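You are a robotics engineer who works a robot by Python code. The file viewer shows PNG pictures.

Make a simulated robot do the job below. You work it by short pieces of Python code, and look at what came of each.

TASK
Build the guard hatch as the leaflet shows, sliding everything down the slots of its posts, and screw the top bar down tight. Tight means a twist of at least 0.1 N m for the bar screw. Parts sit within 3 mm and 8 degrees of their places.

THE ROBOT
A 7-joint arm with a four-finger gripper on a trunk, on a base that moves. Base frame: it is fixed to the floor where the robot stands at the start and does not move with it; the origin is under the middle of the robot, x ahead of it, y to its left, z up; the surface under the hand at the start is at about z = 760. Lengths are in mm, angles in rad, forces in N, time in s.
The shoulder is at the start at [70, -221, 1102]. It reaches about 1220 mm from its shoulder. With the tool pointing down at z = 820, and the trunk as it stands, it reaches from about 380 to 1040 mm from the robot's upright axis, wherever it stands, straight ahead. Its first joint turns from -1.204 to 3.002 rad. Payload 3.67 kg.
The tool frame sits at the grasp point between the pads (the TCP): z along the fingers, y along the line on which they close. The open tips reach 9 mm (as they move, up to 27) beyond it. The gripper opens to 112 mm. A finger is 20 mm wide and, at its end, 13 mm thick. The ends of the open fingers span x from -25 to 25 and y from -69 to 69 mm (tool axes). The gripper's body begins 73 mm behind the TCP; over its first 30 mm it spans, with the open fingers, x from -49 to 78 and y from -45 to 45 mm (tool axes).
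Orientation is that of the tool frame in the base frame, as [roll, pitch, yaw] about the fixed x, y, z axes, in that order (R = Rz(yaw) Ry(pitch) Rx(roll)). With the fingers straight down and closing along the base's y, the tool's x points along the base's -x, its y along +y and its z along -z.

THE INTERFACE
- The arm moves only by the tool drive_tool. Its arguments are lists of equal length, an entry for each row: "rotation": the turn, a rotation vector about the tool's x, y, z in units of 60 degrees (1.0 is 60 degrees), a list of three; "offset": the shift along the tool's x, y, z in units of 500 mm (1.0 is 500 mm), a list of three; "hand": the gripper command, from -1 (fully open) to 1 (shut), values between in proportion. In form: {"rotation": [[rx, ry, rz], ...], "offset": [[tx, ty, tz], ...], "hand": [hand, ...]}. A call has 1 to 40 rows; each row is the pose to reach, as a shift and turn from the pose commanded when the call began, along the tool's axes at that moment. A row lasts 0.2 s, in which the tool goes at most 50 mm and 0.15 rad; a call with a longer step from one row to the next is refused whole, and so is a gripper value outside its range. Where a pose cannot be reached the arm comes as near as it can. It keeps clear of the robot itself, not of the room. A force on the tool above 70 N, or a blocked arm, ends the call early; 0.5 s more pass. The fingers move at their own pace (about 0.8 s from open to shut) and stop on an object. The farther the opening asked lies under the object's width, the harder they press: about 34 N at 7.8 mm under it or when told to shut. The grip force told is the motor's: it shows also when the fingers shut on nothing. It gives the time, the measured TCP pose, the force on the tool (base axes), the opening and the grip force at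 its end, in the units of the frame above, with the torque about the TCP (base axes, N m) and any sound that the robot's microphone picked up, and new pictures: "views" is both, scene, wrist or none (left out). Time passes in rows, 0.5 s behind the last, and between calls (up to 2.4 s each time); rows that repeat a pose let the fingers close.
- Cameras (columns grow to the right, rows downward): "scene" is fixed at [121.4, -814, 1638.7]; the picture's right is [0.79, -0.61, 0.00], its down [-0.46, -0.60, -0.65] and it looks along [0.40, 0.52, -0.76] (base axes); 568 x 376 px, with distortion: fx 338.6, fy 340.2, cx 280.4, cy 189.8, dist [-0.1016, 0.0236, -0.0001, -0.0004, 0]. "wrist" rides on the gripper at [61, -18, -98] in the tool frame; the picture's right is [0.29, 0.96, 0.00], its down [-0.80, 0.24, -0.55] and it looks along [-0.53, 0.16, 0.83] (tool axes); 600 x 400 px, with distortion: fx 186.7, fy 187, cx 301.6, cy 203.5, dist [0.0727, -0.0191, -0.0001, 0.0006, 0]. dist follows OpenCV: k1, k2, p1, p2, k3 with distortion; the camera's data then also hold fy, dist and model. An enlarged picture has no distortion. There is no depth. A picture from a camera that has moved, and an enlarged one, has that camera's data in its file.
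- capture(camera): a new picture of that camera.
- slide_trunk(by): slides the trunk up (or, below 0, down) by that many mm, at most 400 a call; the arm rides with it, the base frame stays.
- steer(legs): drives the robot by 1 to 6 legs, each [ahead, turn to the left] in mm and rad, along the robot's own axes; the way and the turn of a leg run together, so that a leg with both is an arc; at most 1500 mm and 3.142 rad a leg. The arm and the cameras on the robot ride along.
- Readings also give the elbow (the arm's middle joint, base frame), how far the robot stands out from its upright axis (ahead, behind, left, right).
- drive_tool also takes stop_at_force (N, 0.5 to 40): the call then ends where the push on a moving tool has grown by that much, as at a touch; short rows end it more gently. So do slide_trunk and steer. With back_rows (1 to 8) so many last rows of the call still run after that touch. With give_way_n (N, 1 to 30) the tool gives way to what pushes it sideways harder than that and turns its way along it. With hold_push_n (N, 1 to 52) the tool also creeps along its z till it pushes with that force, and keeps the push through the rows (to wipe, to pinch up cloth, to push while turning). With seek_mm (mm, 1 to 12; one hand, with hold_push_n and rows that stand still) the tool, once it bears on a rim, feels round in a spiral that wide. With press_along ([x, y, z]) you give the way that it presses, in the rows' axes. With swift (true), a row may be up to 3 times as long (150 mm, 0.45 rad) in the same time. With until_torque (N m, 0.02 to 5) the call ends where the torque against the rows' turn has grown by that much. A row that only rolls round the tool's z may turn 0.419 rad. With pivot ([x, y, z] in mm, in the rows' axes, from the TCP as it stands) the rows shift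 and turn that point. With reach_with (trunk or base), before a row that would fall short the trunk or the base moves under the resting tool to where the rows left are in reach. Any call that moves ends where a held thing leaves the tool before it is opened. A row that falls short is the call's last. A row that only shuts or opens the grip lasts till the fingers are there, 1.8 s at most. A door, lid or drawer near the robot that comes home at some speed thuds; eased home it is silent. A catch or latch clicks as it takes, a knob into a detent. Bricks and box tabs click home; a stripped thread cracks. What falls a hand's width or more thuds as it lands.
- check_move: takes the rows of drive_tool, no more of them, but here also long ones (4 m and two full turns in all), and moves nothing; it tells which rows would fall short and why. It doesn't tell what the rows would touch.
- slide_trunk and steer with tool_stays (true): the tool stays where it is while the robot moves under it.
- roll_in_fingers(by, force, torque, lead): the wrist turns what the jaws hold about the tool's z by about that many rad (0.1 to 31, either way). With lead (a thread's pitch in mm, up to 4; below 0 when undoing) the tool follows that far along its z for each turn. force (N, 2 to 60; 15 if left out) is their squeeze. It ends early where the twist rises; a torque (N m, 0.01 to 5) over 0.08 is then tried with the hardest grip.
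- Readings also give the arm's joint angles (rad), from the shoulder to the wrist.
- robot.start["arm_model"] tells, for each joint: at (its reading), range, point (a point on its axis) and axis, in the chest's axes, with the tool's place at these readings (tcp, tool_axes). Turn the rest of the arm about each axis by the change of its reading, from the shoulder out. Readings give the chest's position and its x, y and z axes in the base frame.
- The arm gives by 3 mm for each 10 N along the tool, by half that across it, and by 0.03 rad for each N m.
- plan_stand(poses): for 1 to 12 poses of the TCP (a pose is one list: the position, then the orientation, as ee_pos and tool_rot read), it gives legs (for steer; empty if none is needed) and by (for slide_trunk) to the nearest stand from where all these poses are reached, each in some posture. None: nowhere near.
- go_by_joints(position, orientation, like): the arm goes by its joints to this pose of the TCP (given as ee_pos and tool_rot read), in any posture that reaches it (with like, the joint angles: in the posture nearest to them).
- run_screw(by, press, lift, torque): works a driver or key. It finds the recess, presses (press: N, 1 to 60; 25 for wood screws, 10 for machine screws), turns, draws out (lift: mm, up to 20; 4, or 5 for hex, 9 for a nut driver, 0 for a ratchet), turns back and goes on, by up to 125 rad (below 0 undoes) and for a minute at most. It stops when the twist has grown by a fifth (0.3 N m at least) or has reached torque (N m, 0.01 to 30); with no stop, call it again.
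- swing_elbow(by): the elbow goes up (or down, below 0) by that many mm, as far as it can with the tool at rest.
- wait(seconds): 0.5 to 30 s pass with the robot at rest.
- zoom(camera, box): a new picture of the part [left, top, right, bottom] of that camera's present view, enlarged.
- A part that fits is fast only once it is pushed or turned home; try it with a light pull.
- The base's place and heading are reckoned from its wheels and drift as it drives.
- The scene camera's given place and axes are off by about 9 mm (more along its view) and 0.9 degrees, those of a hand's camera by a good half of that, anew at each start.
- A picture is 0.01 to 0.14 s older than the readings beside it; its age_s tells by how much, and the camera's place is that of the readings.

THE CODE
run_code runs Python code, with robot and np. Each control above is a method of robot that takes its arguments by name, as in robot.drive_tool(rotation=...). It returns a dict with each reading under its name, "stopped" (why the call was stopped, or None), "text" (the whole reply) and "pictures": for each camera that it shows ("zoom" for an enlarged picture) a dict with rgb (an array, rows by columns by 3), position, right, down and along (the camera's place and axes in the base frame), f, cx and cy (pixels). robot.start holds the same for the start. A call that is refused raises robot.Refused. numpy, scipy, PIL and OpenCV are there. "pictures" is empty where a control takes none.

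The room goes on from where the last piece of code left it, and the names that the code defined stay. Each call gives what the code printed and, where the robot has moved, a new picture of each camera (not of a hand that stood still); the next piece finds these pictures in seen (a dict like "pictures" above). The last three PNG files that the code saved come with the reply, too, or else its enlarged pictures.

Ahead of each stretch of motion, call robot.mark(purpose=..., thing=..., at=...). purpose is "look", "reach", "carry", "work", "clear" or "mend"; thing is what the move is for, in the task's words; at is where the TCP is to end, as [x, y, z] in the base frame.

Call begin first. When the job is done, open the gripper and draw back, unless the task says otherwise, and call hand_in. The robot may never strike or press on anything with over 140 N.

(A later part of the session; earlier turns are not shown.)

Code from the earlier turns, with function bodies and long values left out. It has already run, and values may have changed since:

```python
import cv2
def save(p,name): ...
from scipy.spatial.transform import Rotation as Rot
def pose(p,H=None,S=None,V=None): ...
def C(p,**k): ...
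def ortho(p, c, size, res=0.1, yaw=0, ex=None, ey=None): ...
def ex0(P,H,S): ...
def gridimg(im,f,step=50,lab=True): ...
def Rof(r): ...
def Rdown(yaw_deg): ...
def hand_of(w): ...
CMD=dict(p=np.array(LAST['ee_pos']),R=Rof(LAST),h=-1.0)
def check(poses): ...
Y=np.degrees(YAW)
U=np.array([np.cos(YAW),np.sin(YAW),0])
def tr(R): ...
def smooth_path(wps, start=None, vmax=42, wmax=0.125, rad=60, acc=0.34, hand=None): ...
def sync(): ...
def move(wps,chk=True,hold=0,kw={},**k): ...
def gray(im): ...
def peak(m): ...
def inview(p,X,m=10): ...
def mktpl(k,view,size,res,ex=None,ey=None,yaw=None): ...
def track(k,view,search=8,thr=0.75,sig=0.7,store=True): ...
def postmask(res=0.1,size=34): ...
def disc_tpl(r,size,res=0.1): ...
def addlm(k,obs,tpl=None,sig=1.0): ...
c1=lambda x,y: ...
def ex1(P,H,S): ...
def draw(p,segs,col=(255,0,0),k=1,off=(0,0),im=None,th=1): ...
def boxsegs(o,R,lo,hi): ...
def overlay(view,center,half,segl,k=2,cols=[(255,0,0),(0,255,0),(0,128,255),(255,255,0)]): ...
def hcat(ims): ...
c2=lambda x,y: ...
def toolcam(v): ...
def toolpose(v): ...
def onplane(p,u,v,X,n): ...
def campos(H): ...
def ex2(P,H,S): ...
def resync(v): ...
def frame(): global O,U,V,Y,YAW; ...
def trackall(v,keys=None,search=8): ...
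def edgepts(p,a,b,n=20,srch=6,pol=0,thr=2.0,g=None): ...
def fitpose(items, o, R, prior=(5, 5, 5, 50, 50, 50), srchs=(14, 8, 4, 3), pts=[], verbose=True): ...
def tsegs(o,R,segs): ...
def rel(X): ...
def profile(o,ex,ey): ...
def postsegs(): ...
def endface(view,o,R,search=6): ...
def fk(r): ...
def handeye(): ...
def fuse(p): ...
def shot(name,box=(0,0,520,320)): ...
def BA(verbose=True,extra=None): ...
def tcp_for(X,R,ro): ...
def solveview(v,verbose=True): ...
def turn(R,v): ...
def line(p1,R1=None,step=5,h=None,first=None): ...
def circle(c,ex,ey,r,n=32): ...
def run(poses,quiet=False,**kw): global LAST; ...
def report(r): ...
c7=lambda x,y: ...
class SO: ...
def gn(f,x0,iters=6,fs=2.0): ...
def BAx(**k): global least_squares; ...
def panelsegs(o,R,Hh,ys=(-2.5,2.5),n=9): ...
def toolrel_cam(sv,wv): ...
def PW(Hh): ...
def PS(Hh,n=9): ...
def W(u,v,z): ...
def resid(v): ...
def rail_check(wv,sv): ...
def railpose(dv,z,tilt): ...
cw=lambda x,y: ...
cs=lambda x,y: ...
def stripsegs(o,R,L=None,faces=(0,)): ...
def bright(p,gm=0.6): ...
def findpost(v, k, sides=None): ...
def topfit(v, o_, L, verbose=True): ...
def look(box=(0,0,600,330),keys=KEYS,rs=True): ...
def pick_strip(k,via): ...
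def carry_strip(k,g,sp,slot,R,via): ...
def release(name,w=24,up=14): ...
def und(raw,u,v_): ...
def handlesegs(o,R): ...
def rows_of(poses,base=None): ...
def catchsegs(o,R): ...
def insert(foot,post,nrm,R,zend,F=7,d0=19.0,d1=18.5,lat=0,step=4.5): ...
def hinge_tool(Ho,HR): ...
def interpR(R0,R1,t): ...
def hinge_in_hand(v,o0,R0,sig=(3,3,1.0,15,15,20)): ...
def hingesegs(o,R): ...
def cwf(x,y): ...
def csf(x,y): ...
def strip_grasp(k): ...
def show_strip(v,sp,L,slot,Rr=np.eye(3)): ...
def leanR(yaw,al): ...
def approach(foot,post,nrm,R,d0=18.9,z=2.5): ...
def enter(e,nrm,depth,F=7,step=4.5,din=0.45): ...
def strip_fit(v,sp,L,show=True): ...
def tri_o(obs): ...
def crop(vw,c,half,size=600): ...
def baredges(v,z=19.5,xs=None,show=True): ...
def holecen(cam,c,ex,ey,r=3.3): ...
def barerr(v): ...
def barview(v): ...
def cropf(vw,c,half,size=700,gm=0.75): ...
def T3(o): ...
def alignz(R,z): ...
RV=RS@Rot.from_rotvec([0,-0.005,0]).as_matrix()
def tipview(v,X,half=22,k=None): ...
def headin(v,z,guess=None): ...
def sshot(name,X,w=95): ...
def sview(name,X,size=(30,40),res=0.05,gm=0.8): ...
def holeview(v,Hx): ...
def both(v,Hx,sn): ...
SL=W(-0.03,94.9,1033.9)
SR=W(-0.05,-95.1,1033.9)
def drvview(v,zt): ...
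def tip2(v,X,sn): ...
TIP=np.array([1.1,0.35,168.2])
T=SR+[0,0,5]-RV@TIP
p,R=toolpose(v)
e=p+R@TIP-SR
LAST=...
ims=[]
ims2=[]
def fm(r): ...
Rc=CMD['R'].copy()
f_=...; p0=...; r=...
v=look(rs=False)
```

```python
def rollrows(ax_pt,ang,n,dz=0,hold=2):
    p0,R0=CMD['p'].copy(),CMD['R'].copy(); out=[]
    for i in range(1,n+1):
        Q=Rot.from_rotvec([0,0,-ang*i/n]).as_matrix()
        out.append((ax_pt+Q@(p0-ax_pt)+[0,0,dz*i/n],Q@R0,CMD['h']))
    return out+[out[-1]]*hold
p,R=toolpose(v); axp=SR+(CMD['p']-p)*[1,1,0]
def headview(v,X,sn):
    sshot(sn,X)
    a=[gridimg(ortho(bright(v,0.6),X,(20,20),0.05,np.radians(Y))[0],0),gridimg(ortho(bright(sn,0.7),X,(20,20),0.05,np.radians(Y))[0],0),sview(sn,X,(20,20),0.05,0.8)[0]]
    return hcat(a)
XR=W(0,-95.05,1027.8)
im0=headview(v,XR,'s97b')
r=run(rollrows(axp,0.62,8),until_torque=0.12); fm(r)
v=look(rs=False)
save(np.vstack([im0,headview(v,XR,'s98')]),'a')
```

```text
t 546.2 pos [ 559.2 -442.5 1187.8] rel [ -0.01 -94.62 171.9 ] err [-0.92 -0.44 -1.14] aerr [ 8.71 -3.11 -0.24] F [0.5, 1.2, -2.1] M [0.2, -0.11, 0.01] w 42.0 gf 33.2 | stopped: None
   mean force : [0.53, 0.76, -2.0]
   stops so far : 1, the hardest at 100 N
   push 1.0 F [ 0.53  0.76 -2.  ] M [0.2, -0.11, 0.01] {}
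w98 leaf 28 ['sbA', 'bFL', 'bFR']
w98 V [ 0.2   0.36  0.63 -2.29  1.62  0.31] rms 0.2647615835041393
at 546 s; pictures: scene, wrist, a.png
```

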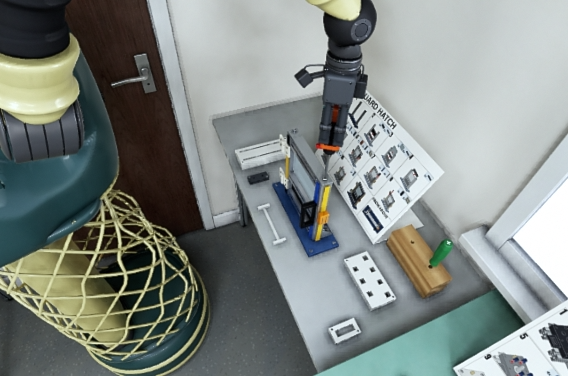

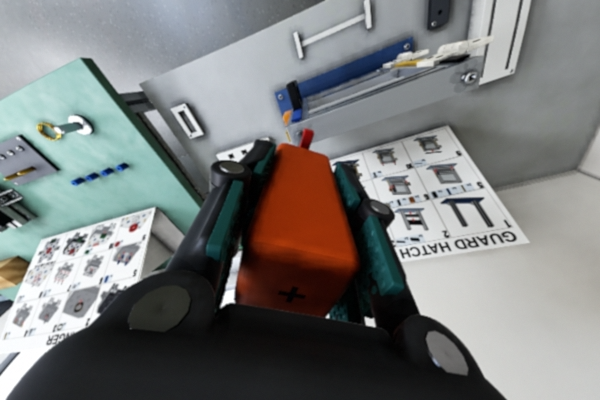

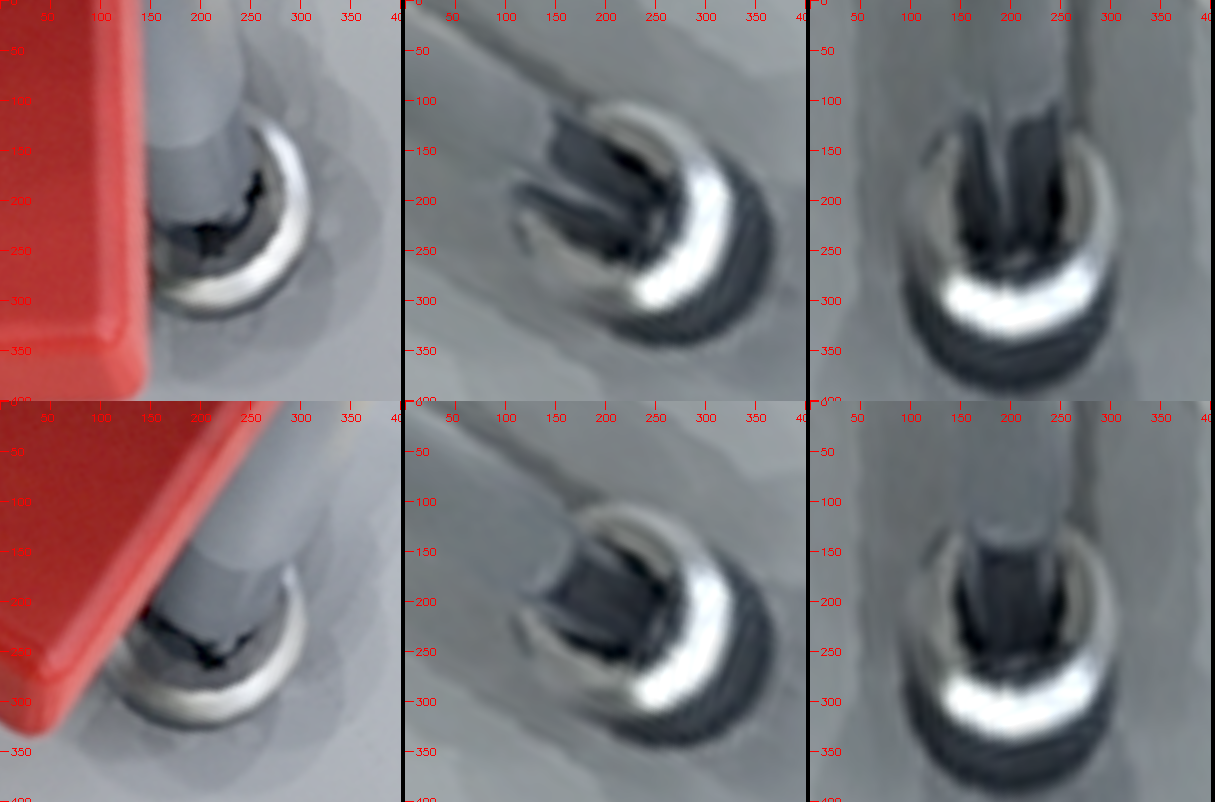

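```python
Rc=CMD['R'].copy(); p0=CMD['p'].copy()
r=run([(p0+[0,0,-z],Rc,1.0) for z in(0.7,1.4,1.4,1.4)]); f_=fm(r)
if f_<7.5:
    r=run(rollrows(axp,0.16,8,hold=3),until_torque=0.16); f_=fm(r)
    r2=robot.wait(seconds=0.5); fm(r2)
v=look(rs=False)
save(headview(v,XR,'s99'),'a')
```

```text
t 547.0 pos [ 559.  -442.3 1187.8] rel [ -0.25 -94.48 171.9 ] err [-1.12 -0.24  0.26] aerr [ 7.94 -3.75  0.77] F [0.8, 2.2, 0.8] M [0.14, -0.06, -0.02] w 42.0 gf 33.0 | stopped: None
   mean force : [0.38, 1.42, 0.71]
   stops so far : 1, the hardest at 100 N
   push 3.7 F [0.38 1.42 0.71] M [0.14, -0.06, -0.02] {}
t 550.2 pos [ 557.8 -440.8 1188.7] rel [ -1.81 -93.36 172.8 ] err [-2.45  1.31  1.16] aerr [ 4.85 -8.73  3.81] F [1.7, 1.1, 1.4] M [0.13, -0.23, 0.16] w 42.0 gf 33.4 | stopped: None
   mean force : [1.23, 0.5, 0.79]
   stops so far : 1, the hardest at 100 N
   push 3.8 F [1.23 0.5  0.79] M [0.13, -0.23, 0.16] {}
   push 4.0 F [1.15 0.77 1.05] M [0.05, -0.22, 0.15] {}
w99 leaf 33 ['bFL', 'bFR']
w99 V [-0.08 -0.22 -0.06 -0.76  0.37 -0.01] rms 0.22711124985388761
at 551 s; pictures: scene, wrist, a.png
```

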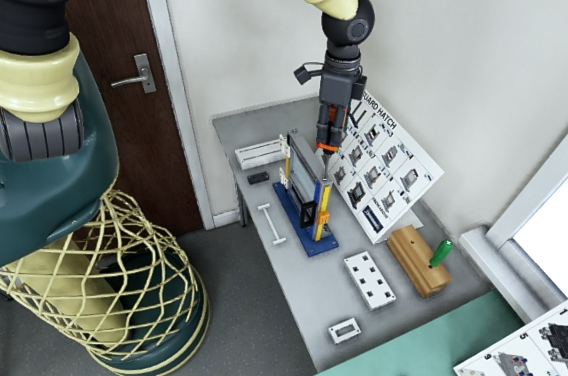

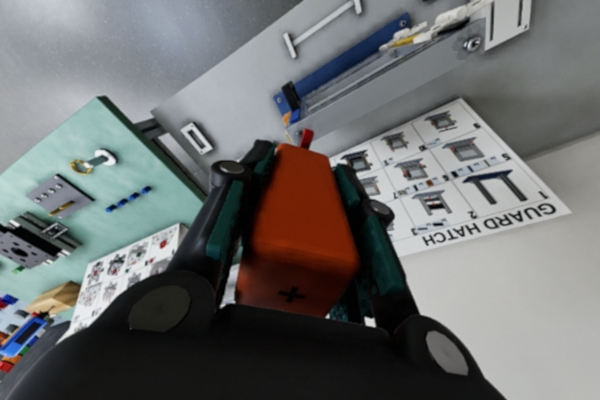

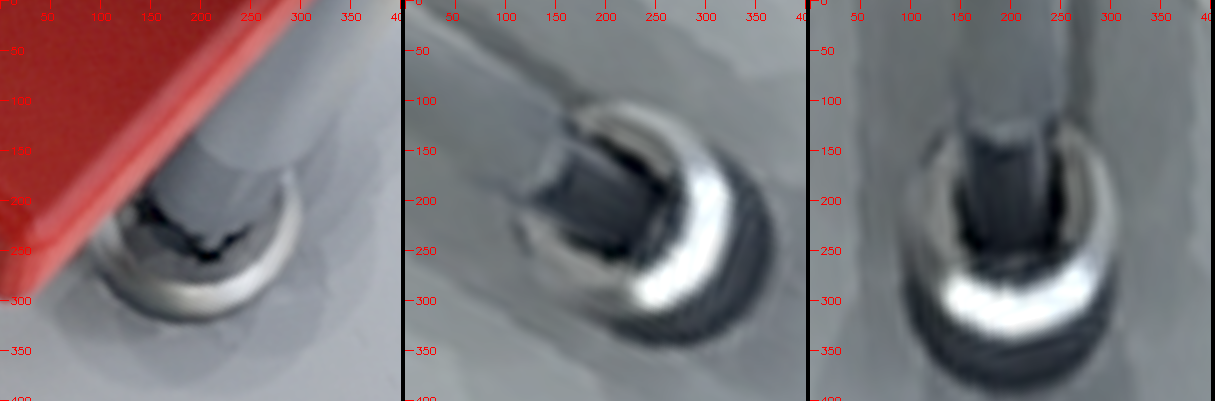

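```python
p,R=toolpose('w98'); t98=R.T@(XR+[0,0,-4.15]-p)
p,R=toolpose('w97'); t97=R.T@(XR+[0,0,-2.95]-p); print(t98,t97)
TIP=(t98+t97)/2; AXT=TIP-np.array([0.5,0.45,-55.6]); AXT/=np.linalg.norm(AXT); print(TIP,AXT)
def Rdrv(yaw):
    R=Rdown(yaw+Y); a=np.cross(AXT,[0,0,1.]); return R@Rot.from_rotvec(a).as_matrix()
RLs=Rdrv(184.5); print(RLs@AXT)
resync(v)
T=SL+[0,0,5]-RLs@TIP
robot.mark(purpose='reach',thing='bar screw',at=T.tolist())
p0,R0=CMD['p'].copy(),CMD['R'].copy(); Rb=Rot.from_rotvec([0,0,0.07]).as_matrix()@R0
pre=[(p0,Rb,1.0),(p0+[0,0,3],Rb,1.0)]
ps=pre+smooth_path([(p0+[0,0,42],Rb,1.0),(T+[0,0,28],RLs,1.0),(T,RLs,1.0)],start=pre[-1],rad=[16,14])
print(robot.check_move(**rows_of(ps))['text'])
r=run(ps)
v=look(); tip2(v,SL,'s100')
save(headview(v,SL,'s100b'),'b'); print(LAST["joints allow a turn about the tool's z of"],LAST['joint angles'])
```

```text
[  2.18  -0.37 165.07] [  2.54  -0.72 164.95]
[  2.36  -0.55 165.01] [ 0.01 -0.    1.  ]
[-0. -0. -1.]
resync dp [-1.69 -0.35  1.52] da [ 2.59 -8.76  3.52]
every row is in reach
t 554.2 pos [ 612.4 -261.8 1200.7] rel [  3.15  93.72 184.8 ] err [ 1.84 -1.6  -3.22] aerr [-1.65  6.86 -2.56] F [0.5, -0.8, -2.5] M [0.03, -0.02, 0.0] w 42.0 gf 33.0 | stopped: None
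   stops so far : 1, the hardest at 100 N
w100 leaf 12 ['sbA', 'sbB', 'bFL', 'bFR', 'prack']
w100 V [-0.12  0.64  0.45  0.69  0.68 -0.3 ] rms 0.192868797498018
resync dp [ 2.46 -1.21 -2.02] da [-0.81  6.81 -2.46]
tip-target [ 1.64 -0.93  2.99] lean [2.3 2. ]
[1.745, -4.189] [2.8, 0.141, 0.007, 2.11, -0.209, -0.696, 0.314]
at 554 s; pictures: scene, wrist, a.png, b.png
```

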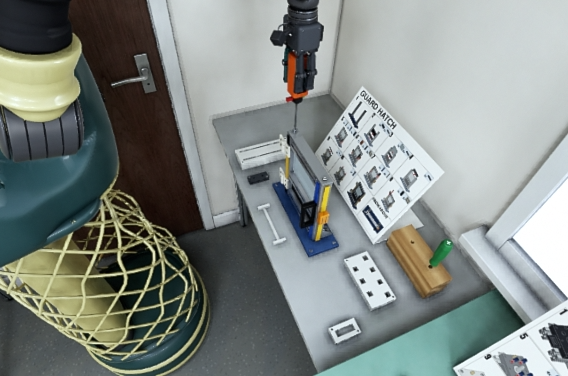

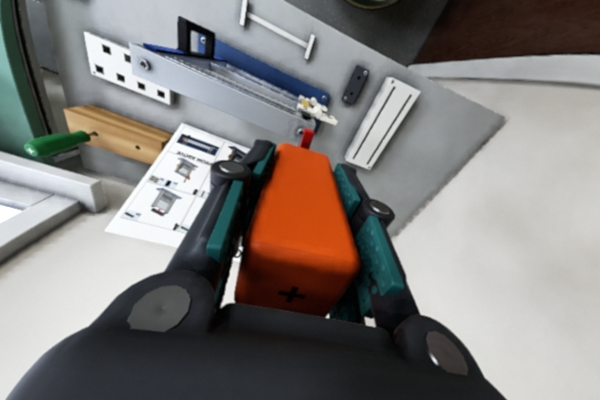

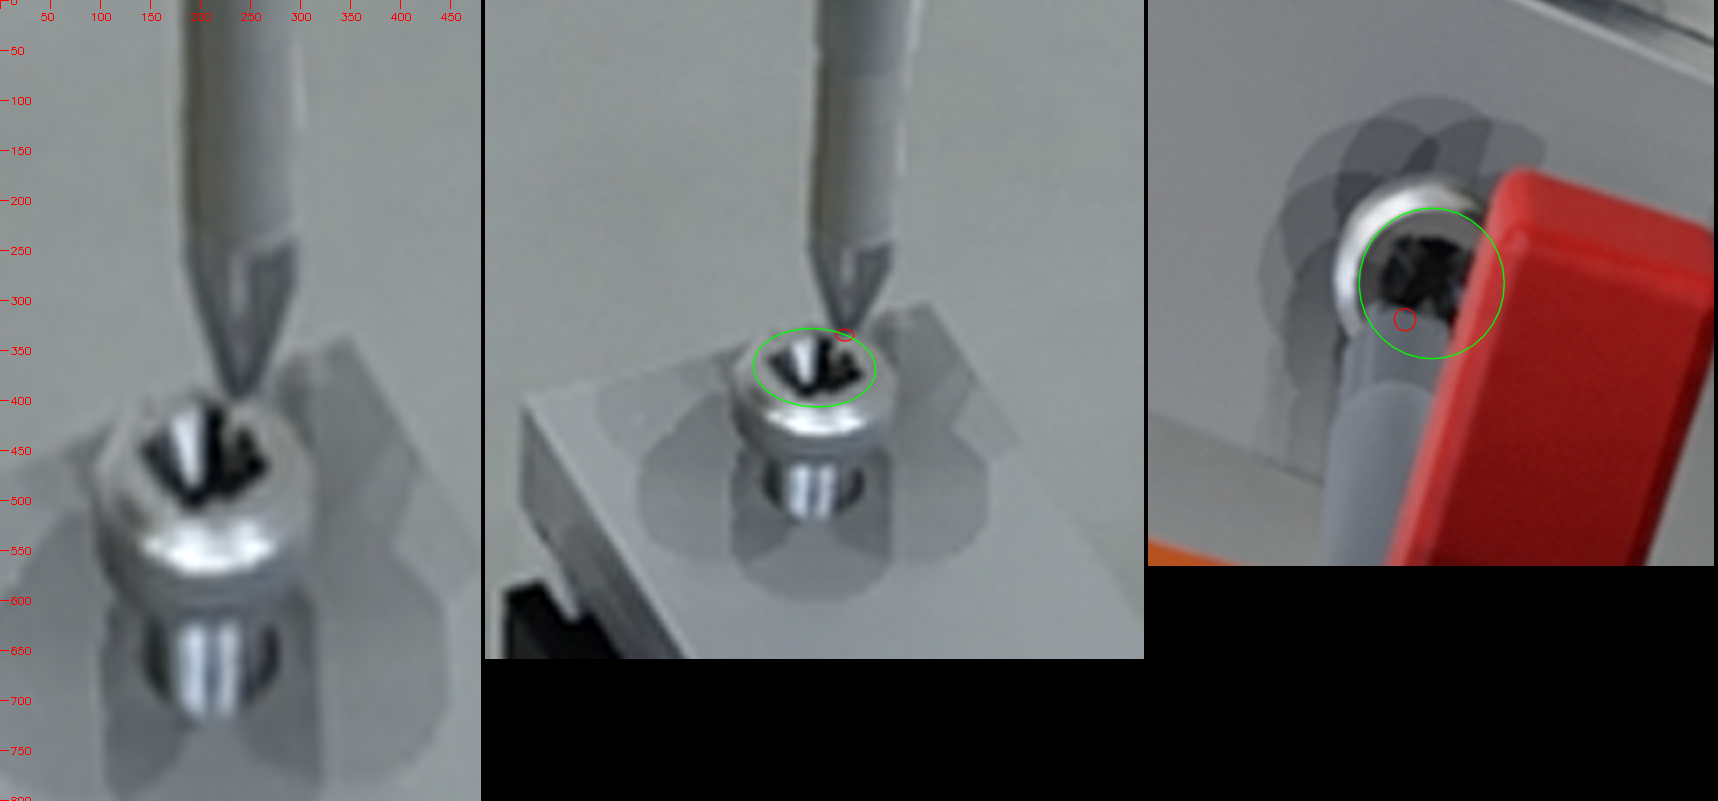

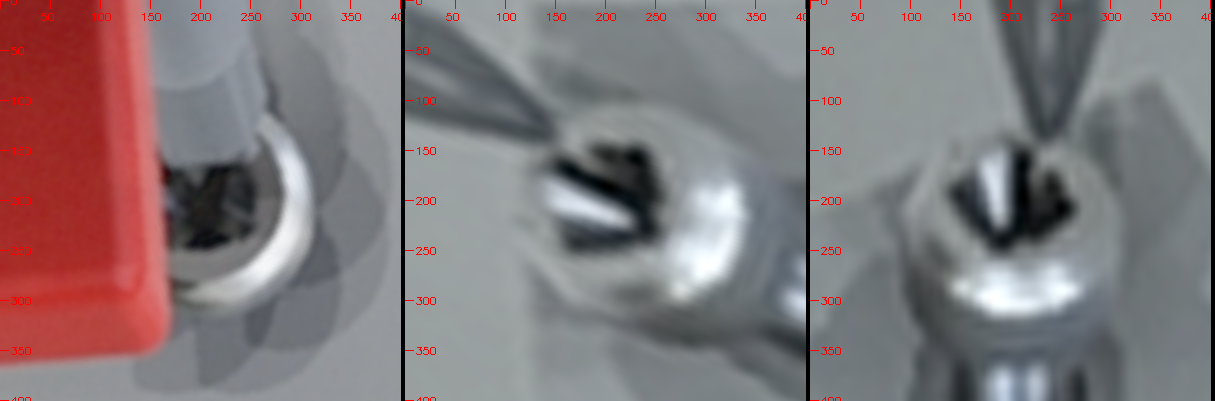

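```python
Rc=CMD['R'].copy(); c0=SL+U*0.2-Rc@TIP
robot.mark(purpose='work',thing='bar screw',at=(c0+[0,0,-10]).tolist())
r=run([(c0+[0,0,z],Rc,1.0) for z in(2,0.5,-1,-2.3,-3.4,-4.2,-4.8,-4.8,-4.8)]); fm(r)
v=look(rs=False); p,R=toolpose(v); print('tip',rel(p+R@TIP)-rel(SL))
imA=headview(v,SL,'s101'); save(imA,'a')
```

```text
t 556.1 pos [ 611.1 -259.3 1194.4] rel [  1.23  95.78 178.5 ] err [-0.78  0.82  0.29] aerr [ 0.74 -2.3  -0.09] F [0.6, -0.2, -2.0] M [0.04, -0.1, 0.04] w 42.0 gf 32.9 | stopped: None
   mean force : [0.48, -0.02, -2.16]
   stops so far : 1, the hardest at 100 N
   push 0.8 F [ 0.48 -0.02 -2.16] M [0.04, -0.1, 0.04] {}
w101 leaf 12 ['sbA', 'sbB', 'bFL', 'bFR', 'prack']
w101 V [-0.26 -0.01  1.08  0.17  0.01 -0.54] rms 0.19673904434587738
tip [-0.02  0.4  -3.8 ]
at 556 s; pictures: scene, wrist, a.png
```

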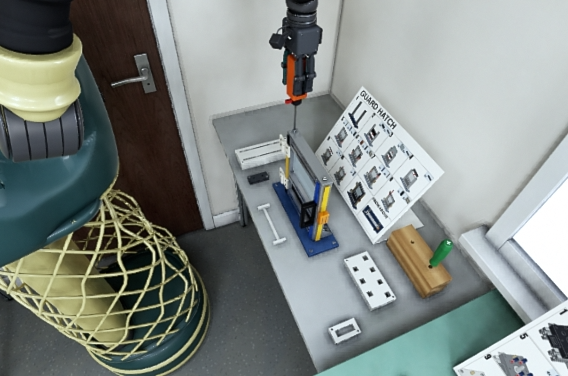

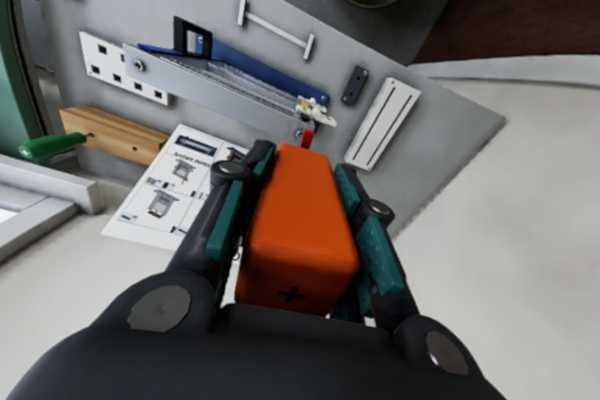

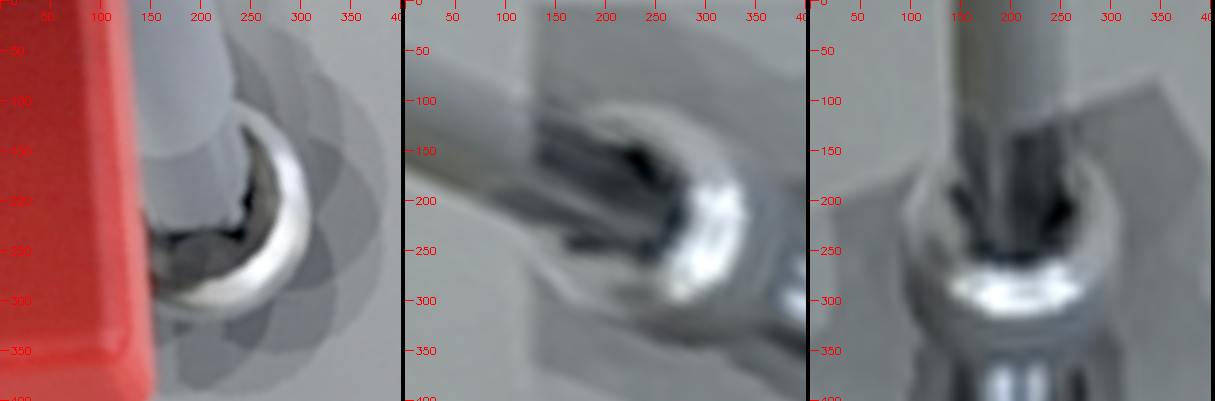

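```python
def headz(sn,X0):
    p_=C(sn); d=X0-p_['position']; d[2]=0; d/=np.linalg.norm(d); ex=np.array([d[1],-d[0],0])
    im,f=ortho(p_,X0+[0,0,-6],(24,30),0.05,ex=ex,ey=np.array([0,0,-1.])); return im
def drop(sn,ref='s101',X0=None):
    X0=SL if X0 is None else X0
    a=headz(ref,X0).astype(np.float32).mean(2); b=headz(sn,X0).astype(np.float32).mean(2)
    tpl=a[235:315,160:320]; m=cv2.matchTemplate(b[:,150:330],tpl,cv2.TM_CCOEFF_NORMED); y,x=np.unravel_index(np.argmax(m),m.shape)
    print('drop %.2f'%((y-235)*0.05),'score %.2f'%m.max(),'dx',x-10); return (y-235)*0.05
Rc=CMD['R'].copy(); p0=CMD['p'].copy(); Z0=p0[2]
r=run([(p0+[0,0,-z],Rc,1.0) for z in(0.9,1.8,2.7,3.4,4.0,4.5,4.5,4.5,4.5,4.5,4.5)]); fm(r); print(r['text'])
v=look(rs=False); p,R=toolpose(v); print('tip',rel(p+R@TIP)-rel(SL))
imA=headview(v,SL,'s102'); d_=drop('s102'); save(imA,'a'); save(hcat([gridimg(headz('s101',SL),0),gridimg(headz('s102',SL),0)]),'b')
```

```text
t 558.4 pos [ 611.1 -259.7 1192.7] rel [  1.33  95.4  176.8 ] err [-0.78  0.42  3.09] aerr [ 1.52 -3.48 -2.08] F [1.4, 0.0, 6.4] M [0.01, -0.07, 0.0] w 42.0 gf 32.9 | stopped: None
   mean force : [0.25, -0.17, 6.92]
   stops so far : 1, the hardest at 100 N
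   push 9.9 F [ 0.25 -0.17  6.92] M [0.01, -0.07, 0.0] {}
clock: 558.4
ee_pos: [611.1, -259.7, 1192.7]
tool_rot: [3.137, 0.005, 2.946]
ft_force: [1.4, 0.0, 6.4]
mean force: [0.25, -0.17, 6.92]
moment: [0.01, -0.07, 0.0]
width: 42.0
grasp_force: 32.9
joint angles: [2.789, 0.138, 0.007, 2.121, -0.209, -0.672, 0.316]
elbow: [281.1, -293.9, 1764.8]
joints allow a turn about the tool's z of: [1.745, -4.189]
trunk travel left (down, up): [-743.0, 97.0]
robot x, y, heading: [0.2, 3.9, -0.001]
stands out: [669.0, 280.0, 300.0, 358.0]
chest position: [-1.4, -1.0, 1294.2]
chest axes: [[1.0, 0.0, 0.0002], [0.0, 1.0, 0.0002], [-0.0002, -0.0002, 1.0]]
stops so far: 1, the hardest at 100 N
w102 leaf 12 ['sbA', 'sbB', 'bFL', 'bFR', 'prack']
w102 V [ 0.23  0.1   0.11 -0.14  0.71  0.95] rms 0.34545694439083785
tip [ 0.27  0.2  -5.96]
drop 3.40 score 0.98 dx -1
at 563 s; pictures: scene, wrist, a.png, b.png
```

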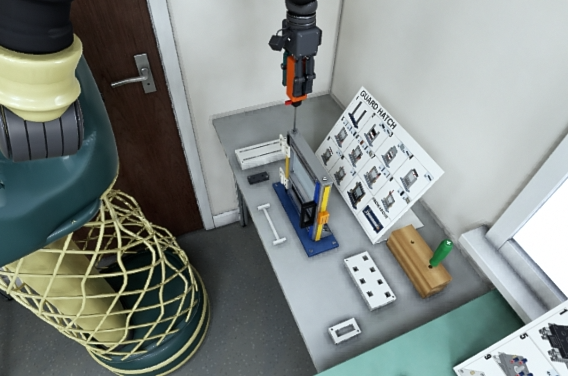

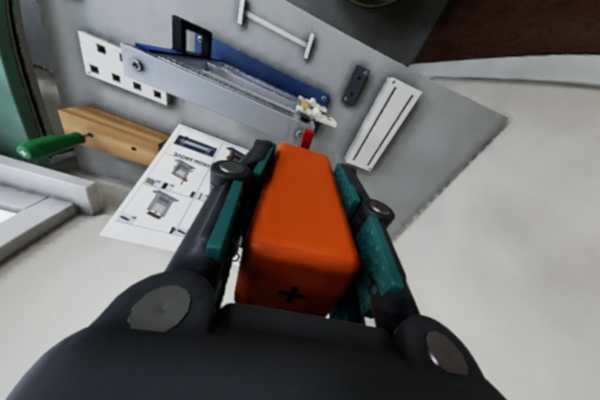

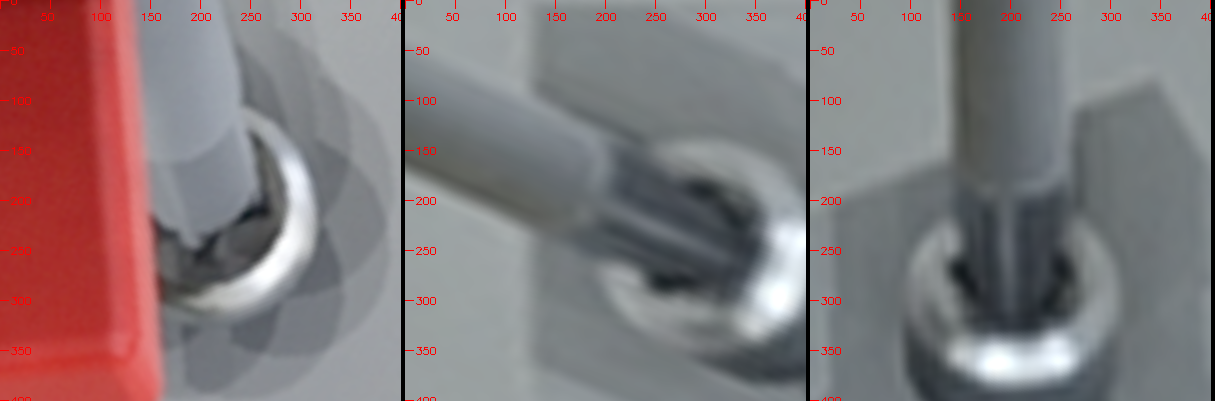

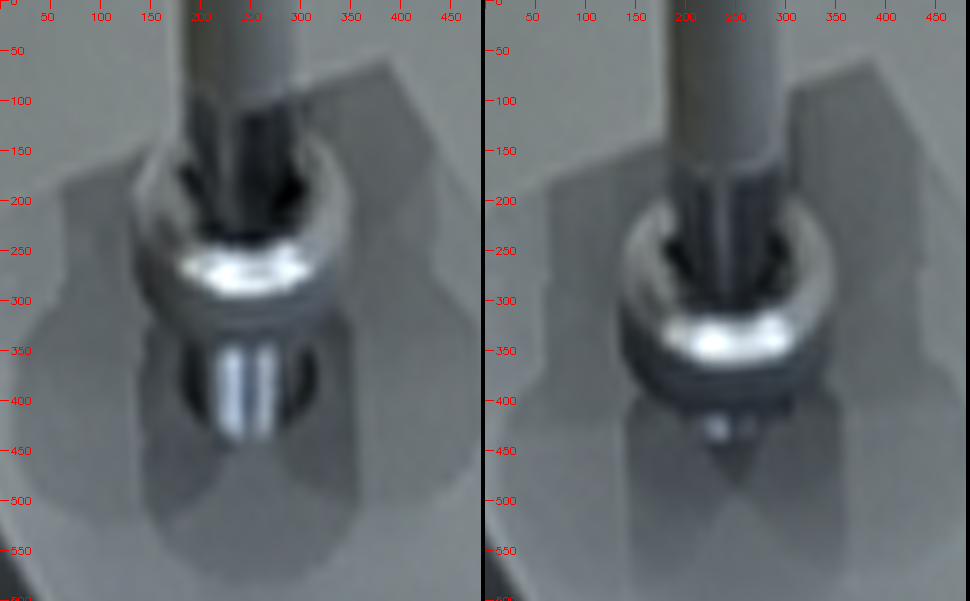

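```python
r=robot.wait(seconds=0.5); LAST=r; fm(r); print(r['clock'],r['ee_pos'])
sshot('s103',SL); d_=drop('s103')
save(hcat([gridimg(headz('s102',SL),0),gridimg(headz('s103',SL),0)]),'b')
# travel of the right screw for reference
a=headz('s92R',SR).astype(np.float32).mean(2); b=headz('s97b',SR).astype(np.float32).mean(2)
tpl=a[250:330,160:320]; m=cv2.matchTemplate(b[:,150:330],tpl,cv2.TM_CCOEFF_NORMED); y,x=np.unravel_index(np.argmax(m),m.shape); print((y-250)*0.05,m.max())
save(hcat([gridimg(headz('s92R',SR),0),gridimg(headz('s97b',SR),0)]),'a')
```

```text
push 4.2 F [ 0.45 -0.01  1.19] M [0.02, -0.13, 0.01] {}
565.3 [609.2, -258.4, 1191.5]
drop 3.85 score 0.98 dx -1
6.1000000000000005 0.980937
at 565 s; pictures: scene, wrist, b.png, a.png
```

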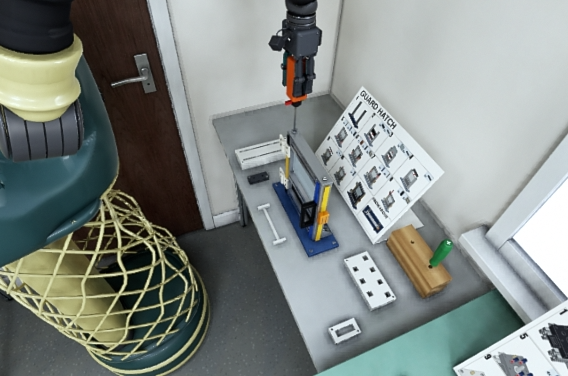

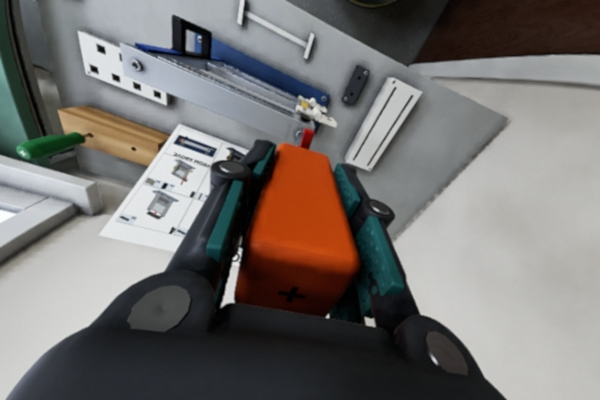

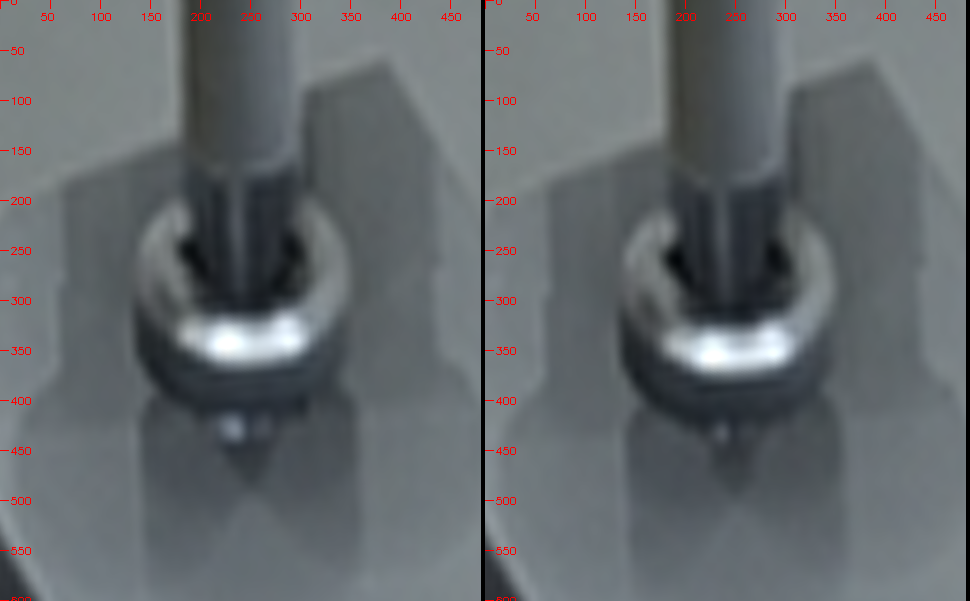

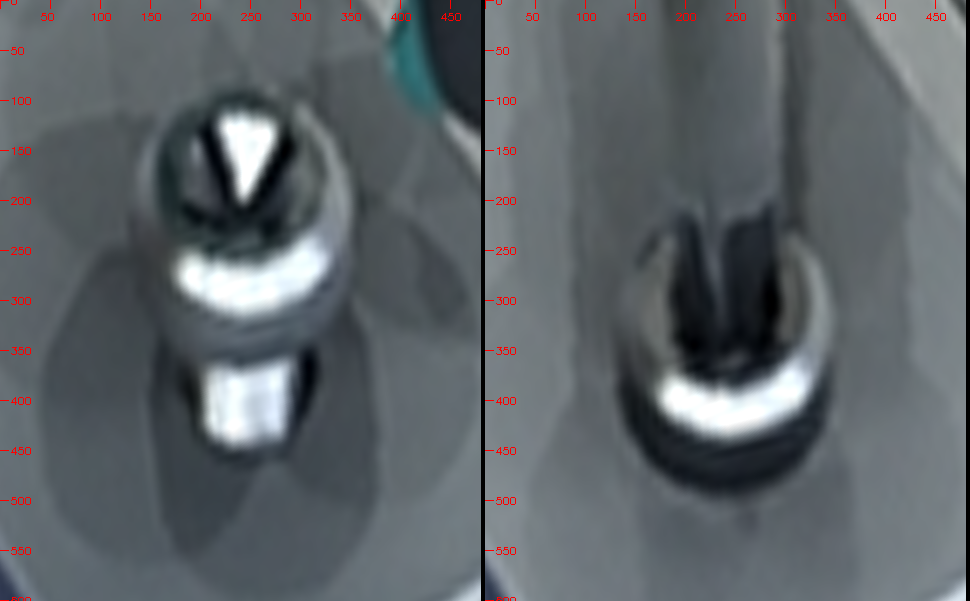

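```python
Rc=CMD['R'].copy(); p0=CMD['p'].copy()
r=run([(p0+[0,0,-z],Rc,1.0) for z in [1.2]+[2.0]*12+[1.1]*3]); fm(r)
sshot('s104',SL); d_=drop('s104')
save(hcat([gridimg(headz('s103',SL),0),gridimg(headz('s104',SL),0)]),'b')
```

```text
t 568.6 pos [ 610.5 -258.9 1189.7] rel [  0.54  96.01 173.8 ] err [-1.38  1.22  1.19] aerr [ 1.52 -3.48 -2.08] F [0.7, -0.2, 3.2] M [0.07, -0.1, 0.03] w 42.0 gf 33.3 | stopped: None
   mean force : [0.8, -0.21, 3.29]
   stops so far : 1, the hardest at 100 N
   push 6.3 F [ 0.8  -0.21  3.29] M [0.07, -0.1, 0.03] {}
drop 5.05 score 0.96 dx -1
at 569 s; pictures: scene, wrist, b.png
```

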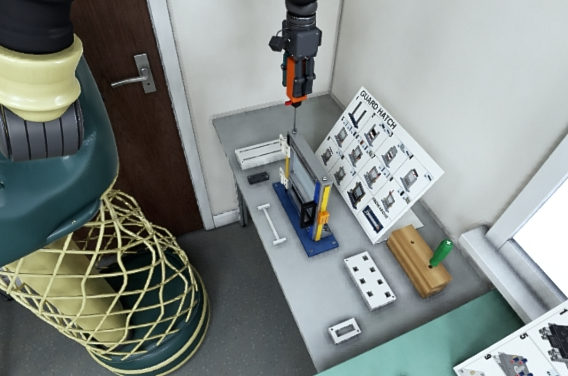

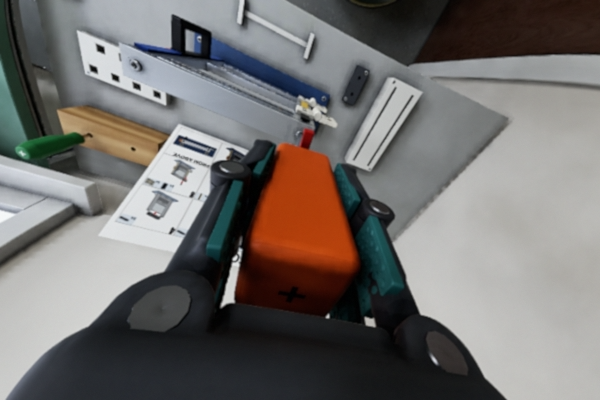

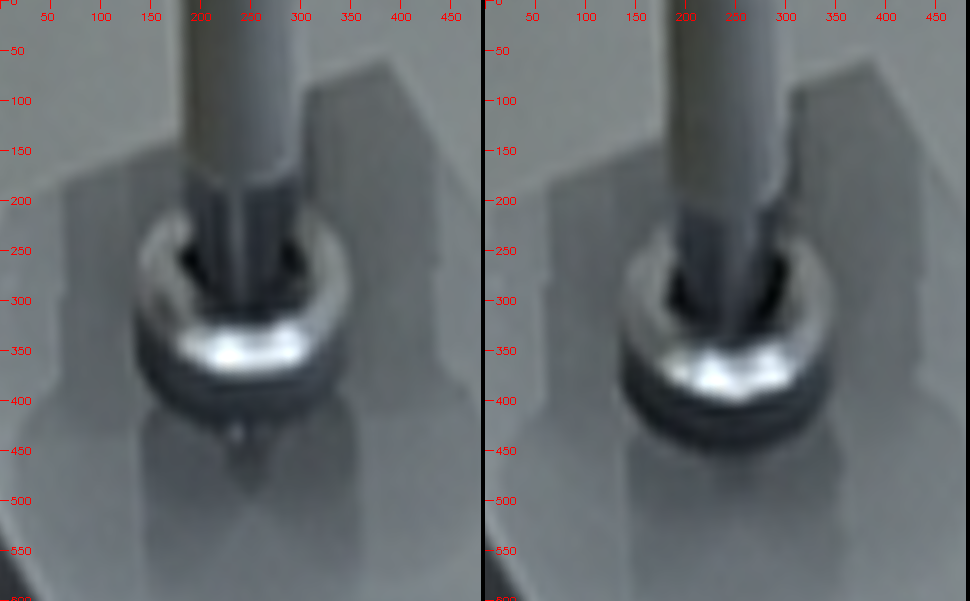

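```python
r=robot.wait(seconds=1.0); LAST=r; fm(r); print(r['clock'],r['ee_pos'])
sshot('s105',SL); d_=drop('s105')
save(hcat([gridimg(headz('s104',SL),0),gridimg(headz('s105',SL),0)]),'b')
```

```text
push 4.2 F [0.51 0.28 1.25] M [0.01, -0.12, 0.01] {}
572.1 [610.2, -259.2, 1189.7]
drop 5.80 score 0.96 dx -1
at 572 s; pictures: scene, wrist, b.png
```

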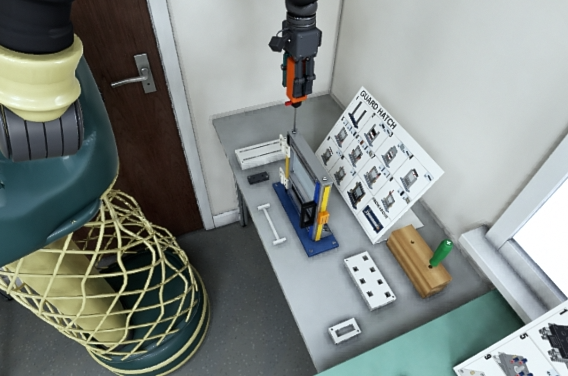

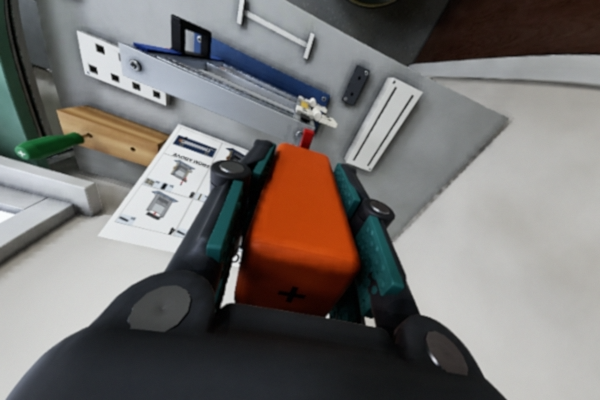

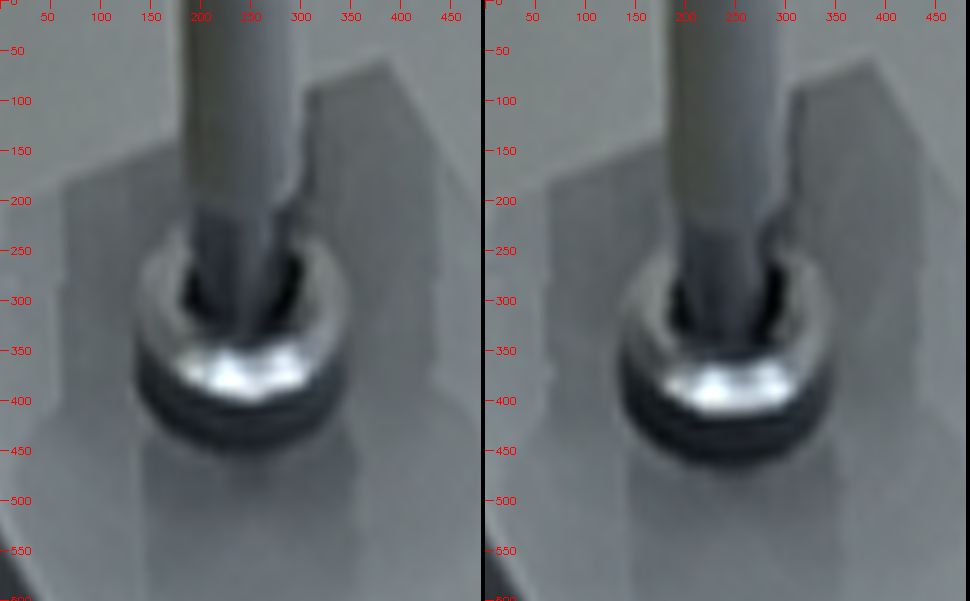

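```python
axp=CMD['p']+CMD['R']@TIP
ps=rollrows(axp,1.6,27,dz=0.15,hold=0)
print(robot.check_move(**rows_of(ps))['text'])
r=run(ps,until_torque=0.13); fm(r); print(r['text'])
XL=W(-0.03,94.9,1027.8)
v=look(rs=False); p,R=toolpose(v); print('tip',rel(p+R@TIP)-rel(XL),'yaw',np.degrees(np.arctan2(R[1,0],R[0,0]))-Y)
imA=headview(v,XL,'s106'); d_=drop('s106'); save(imA,'a')
```

```text
every row is in reach
t 577.3 pos [ 610.1 -260.9 1189.5] rel [  0.69  93.98 173.6 ] err [-0.25  0.96  0.87] aerr [ 6.97  0.45 80.09] F [-0.1, 0.7, -1.4] M [0.11, 0.03, 0.14] w 42.0 gf 33.3 | stopped: stopped in row 20: the torque grew by the amount asked; the commanded pose is now the measured one
   stops so far : 1, the hardest at 100 N
   push 1.6 F [-0.1  0.7 -1.4] M [0.11, 0.03, 0.14] {}
clock: 577.3
ee_pos: [610.1, -260.9, 1189.5]
tool_rot: [3.138, -0.005, 1.843]
ft_force: [-0.1, 0.7, -1.4]
moment: [0.11, 0.03, 0.14]
width: 42.0
grasp_force: 33.3
joint angles: [2.765, -0.106, -0.154, 2.121, 0.255, -0.674, 0.995]
elbow: [293.5, -174.7, 1763.9]
joints allow a turn about the tool's z of: [0.524, -5.236]
trunk travel left (down, up): [-743.0, 97.0]
robot x, y, heading: [0.2, 3.9, -0.001]
stands out: [676.0, 280.0, 300.0, 320.0]
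chest position: [-0.8, -1.5, 1294.2]
chest axes: [[1.0, 0.0, -0.0003], [0.0, 1.0, 0.0007], [0.0003, -0.0007, 1.0]]
stops so far: 1, the hardest at 100 N
stopped in row 20: the torque grew by the amount asked; the commanded pose is now the measured one
w103 leaf 18 ['sbA', 'sbB', 'bFL', 'bBL']
w103 V [ 0.69  0.15 -0.11 -3.21 -1.34  0.51] rms 0.24851293871311014
tip [ 0.26  0.21 -3.55] yaw 120.96655184563812
drop 5.90 score 0.97 dx -1
at 577 s; pictures: scene, wrist, a.png
```

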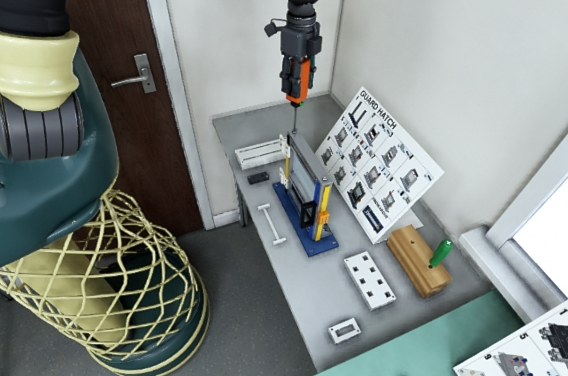

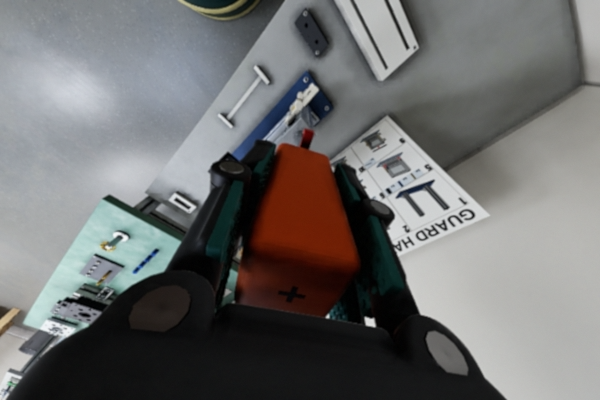

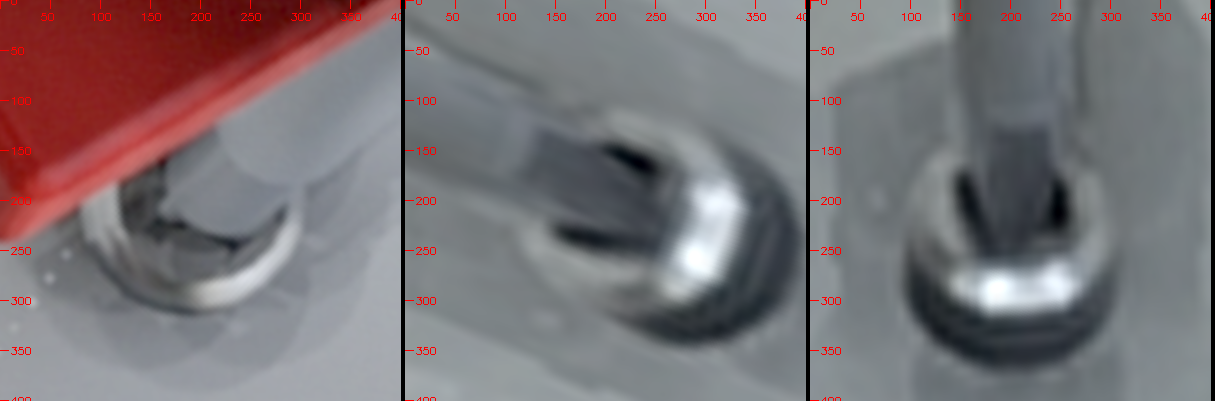

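```python
resync(v); Rc=CMD['R'].copy(); p0=CMD['p'].copy()
r=run([(p0+[0,0,-z],Rc,1.0) for z in(0.6,1.2,1.2,1.2)]); f_=fm(r); m0=r['moment'][2]
if f_<6.5:
    axp=CMD['p']+CMD['R']@TIP
    r=run(rollrows(axp,0.36,12,hold=0),until_torque=float(np.clip(0.25-m0,0.07,0.2))); fm(r)
    r2=robot.wait(seconds=0.5); LAST=r2; fm(r2)
v=look(); p,R=toolpose(v); print('tip',rel(p+R@TIP)-rel(XL),'yaw',np.degrees(np.arctan2(R[1,0],R[0,0]))-Y)
imB=headview(v,XL,'s107'); d_=drop('s107'); save(np.vstack([imA,imB]),'a')
```

```text
resync dp [ 0.14 -0.08  0.63] da [ 1.95 -1.04 78.79]
t 578.3 pos [ 609.8 -260.6 1189.4] rel [  0.32  94.18 173.5 ] err [-0.69  1.34  1.34] aerr [ 1.9  -2.28 -6.69] F [0.3, 1.3, 0.9] M [0.09, 0.03, 0.1] w 42.0 gf 33.3 | stopped: None
   mean force : [0.33, 0.27, -0.11]
   stops so far : 1, the hardest at 100 N
   push 2.9 F [ 0.33  0.27 -0.11] M [0.09, 0.03, 0.1] {}
t 582.5 pos [ 609.7 -261.4 1189.4] rel [  0.44  93.39 173.5 ] err [0.03 0.59 1.34] aerr [ 4.24  1.26 38.31] F [0.5, 0.2, -2.4] M [0.07, 0.01, 0.2] w 42.0 gf 32.9 | stopped: stopped in row 10: the torque grew by the amount asked; the commanded pose is now the measured one
   stops so far : 1, the hardest at 100 N
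   push 0.6 F [ 0.5  0.2 -2.4] M [0.07, 0.01, 0.2] {}
   push 0.6 F [-0.27  0.13 -2.36] M [0.12, 0.03, 0.18] {}
w104 leaf 26 ['sbA', 'sbB', 'bFL', 'bBL']
w104 V [ 0.75  0.64 -0.25 -1.53 -0.06  1.36] rms 0.3145761313706953
resync dp [ 0.45 -0.23  1.18] da [ 2.51  1.42 35.29]
tip [ 0.2   0.4  -3.56] yaw 105.79966577409233
drop 5.90 score 0.97 dx -1
at 583 s; pictures: scene, wrist, a.png
```

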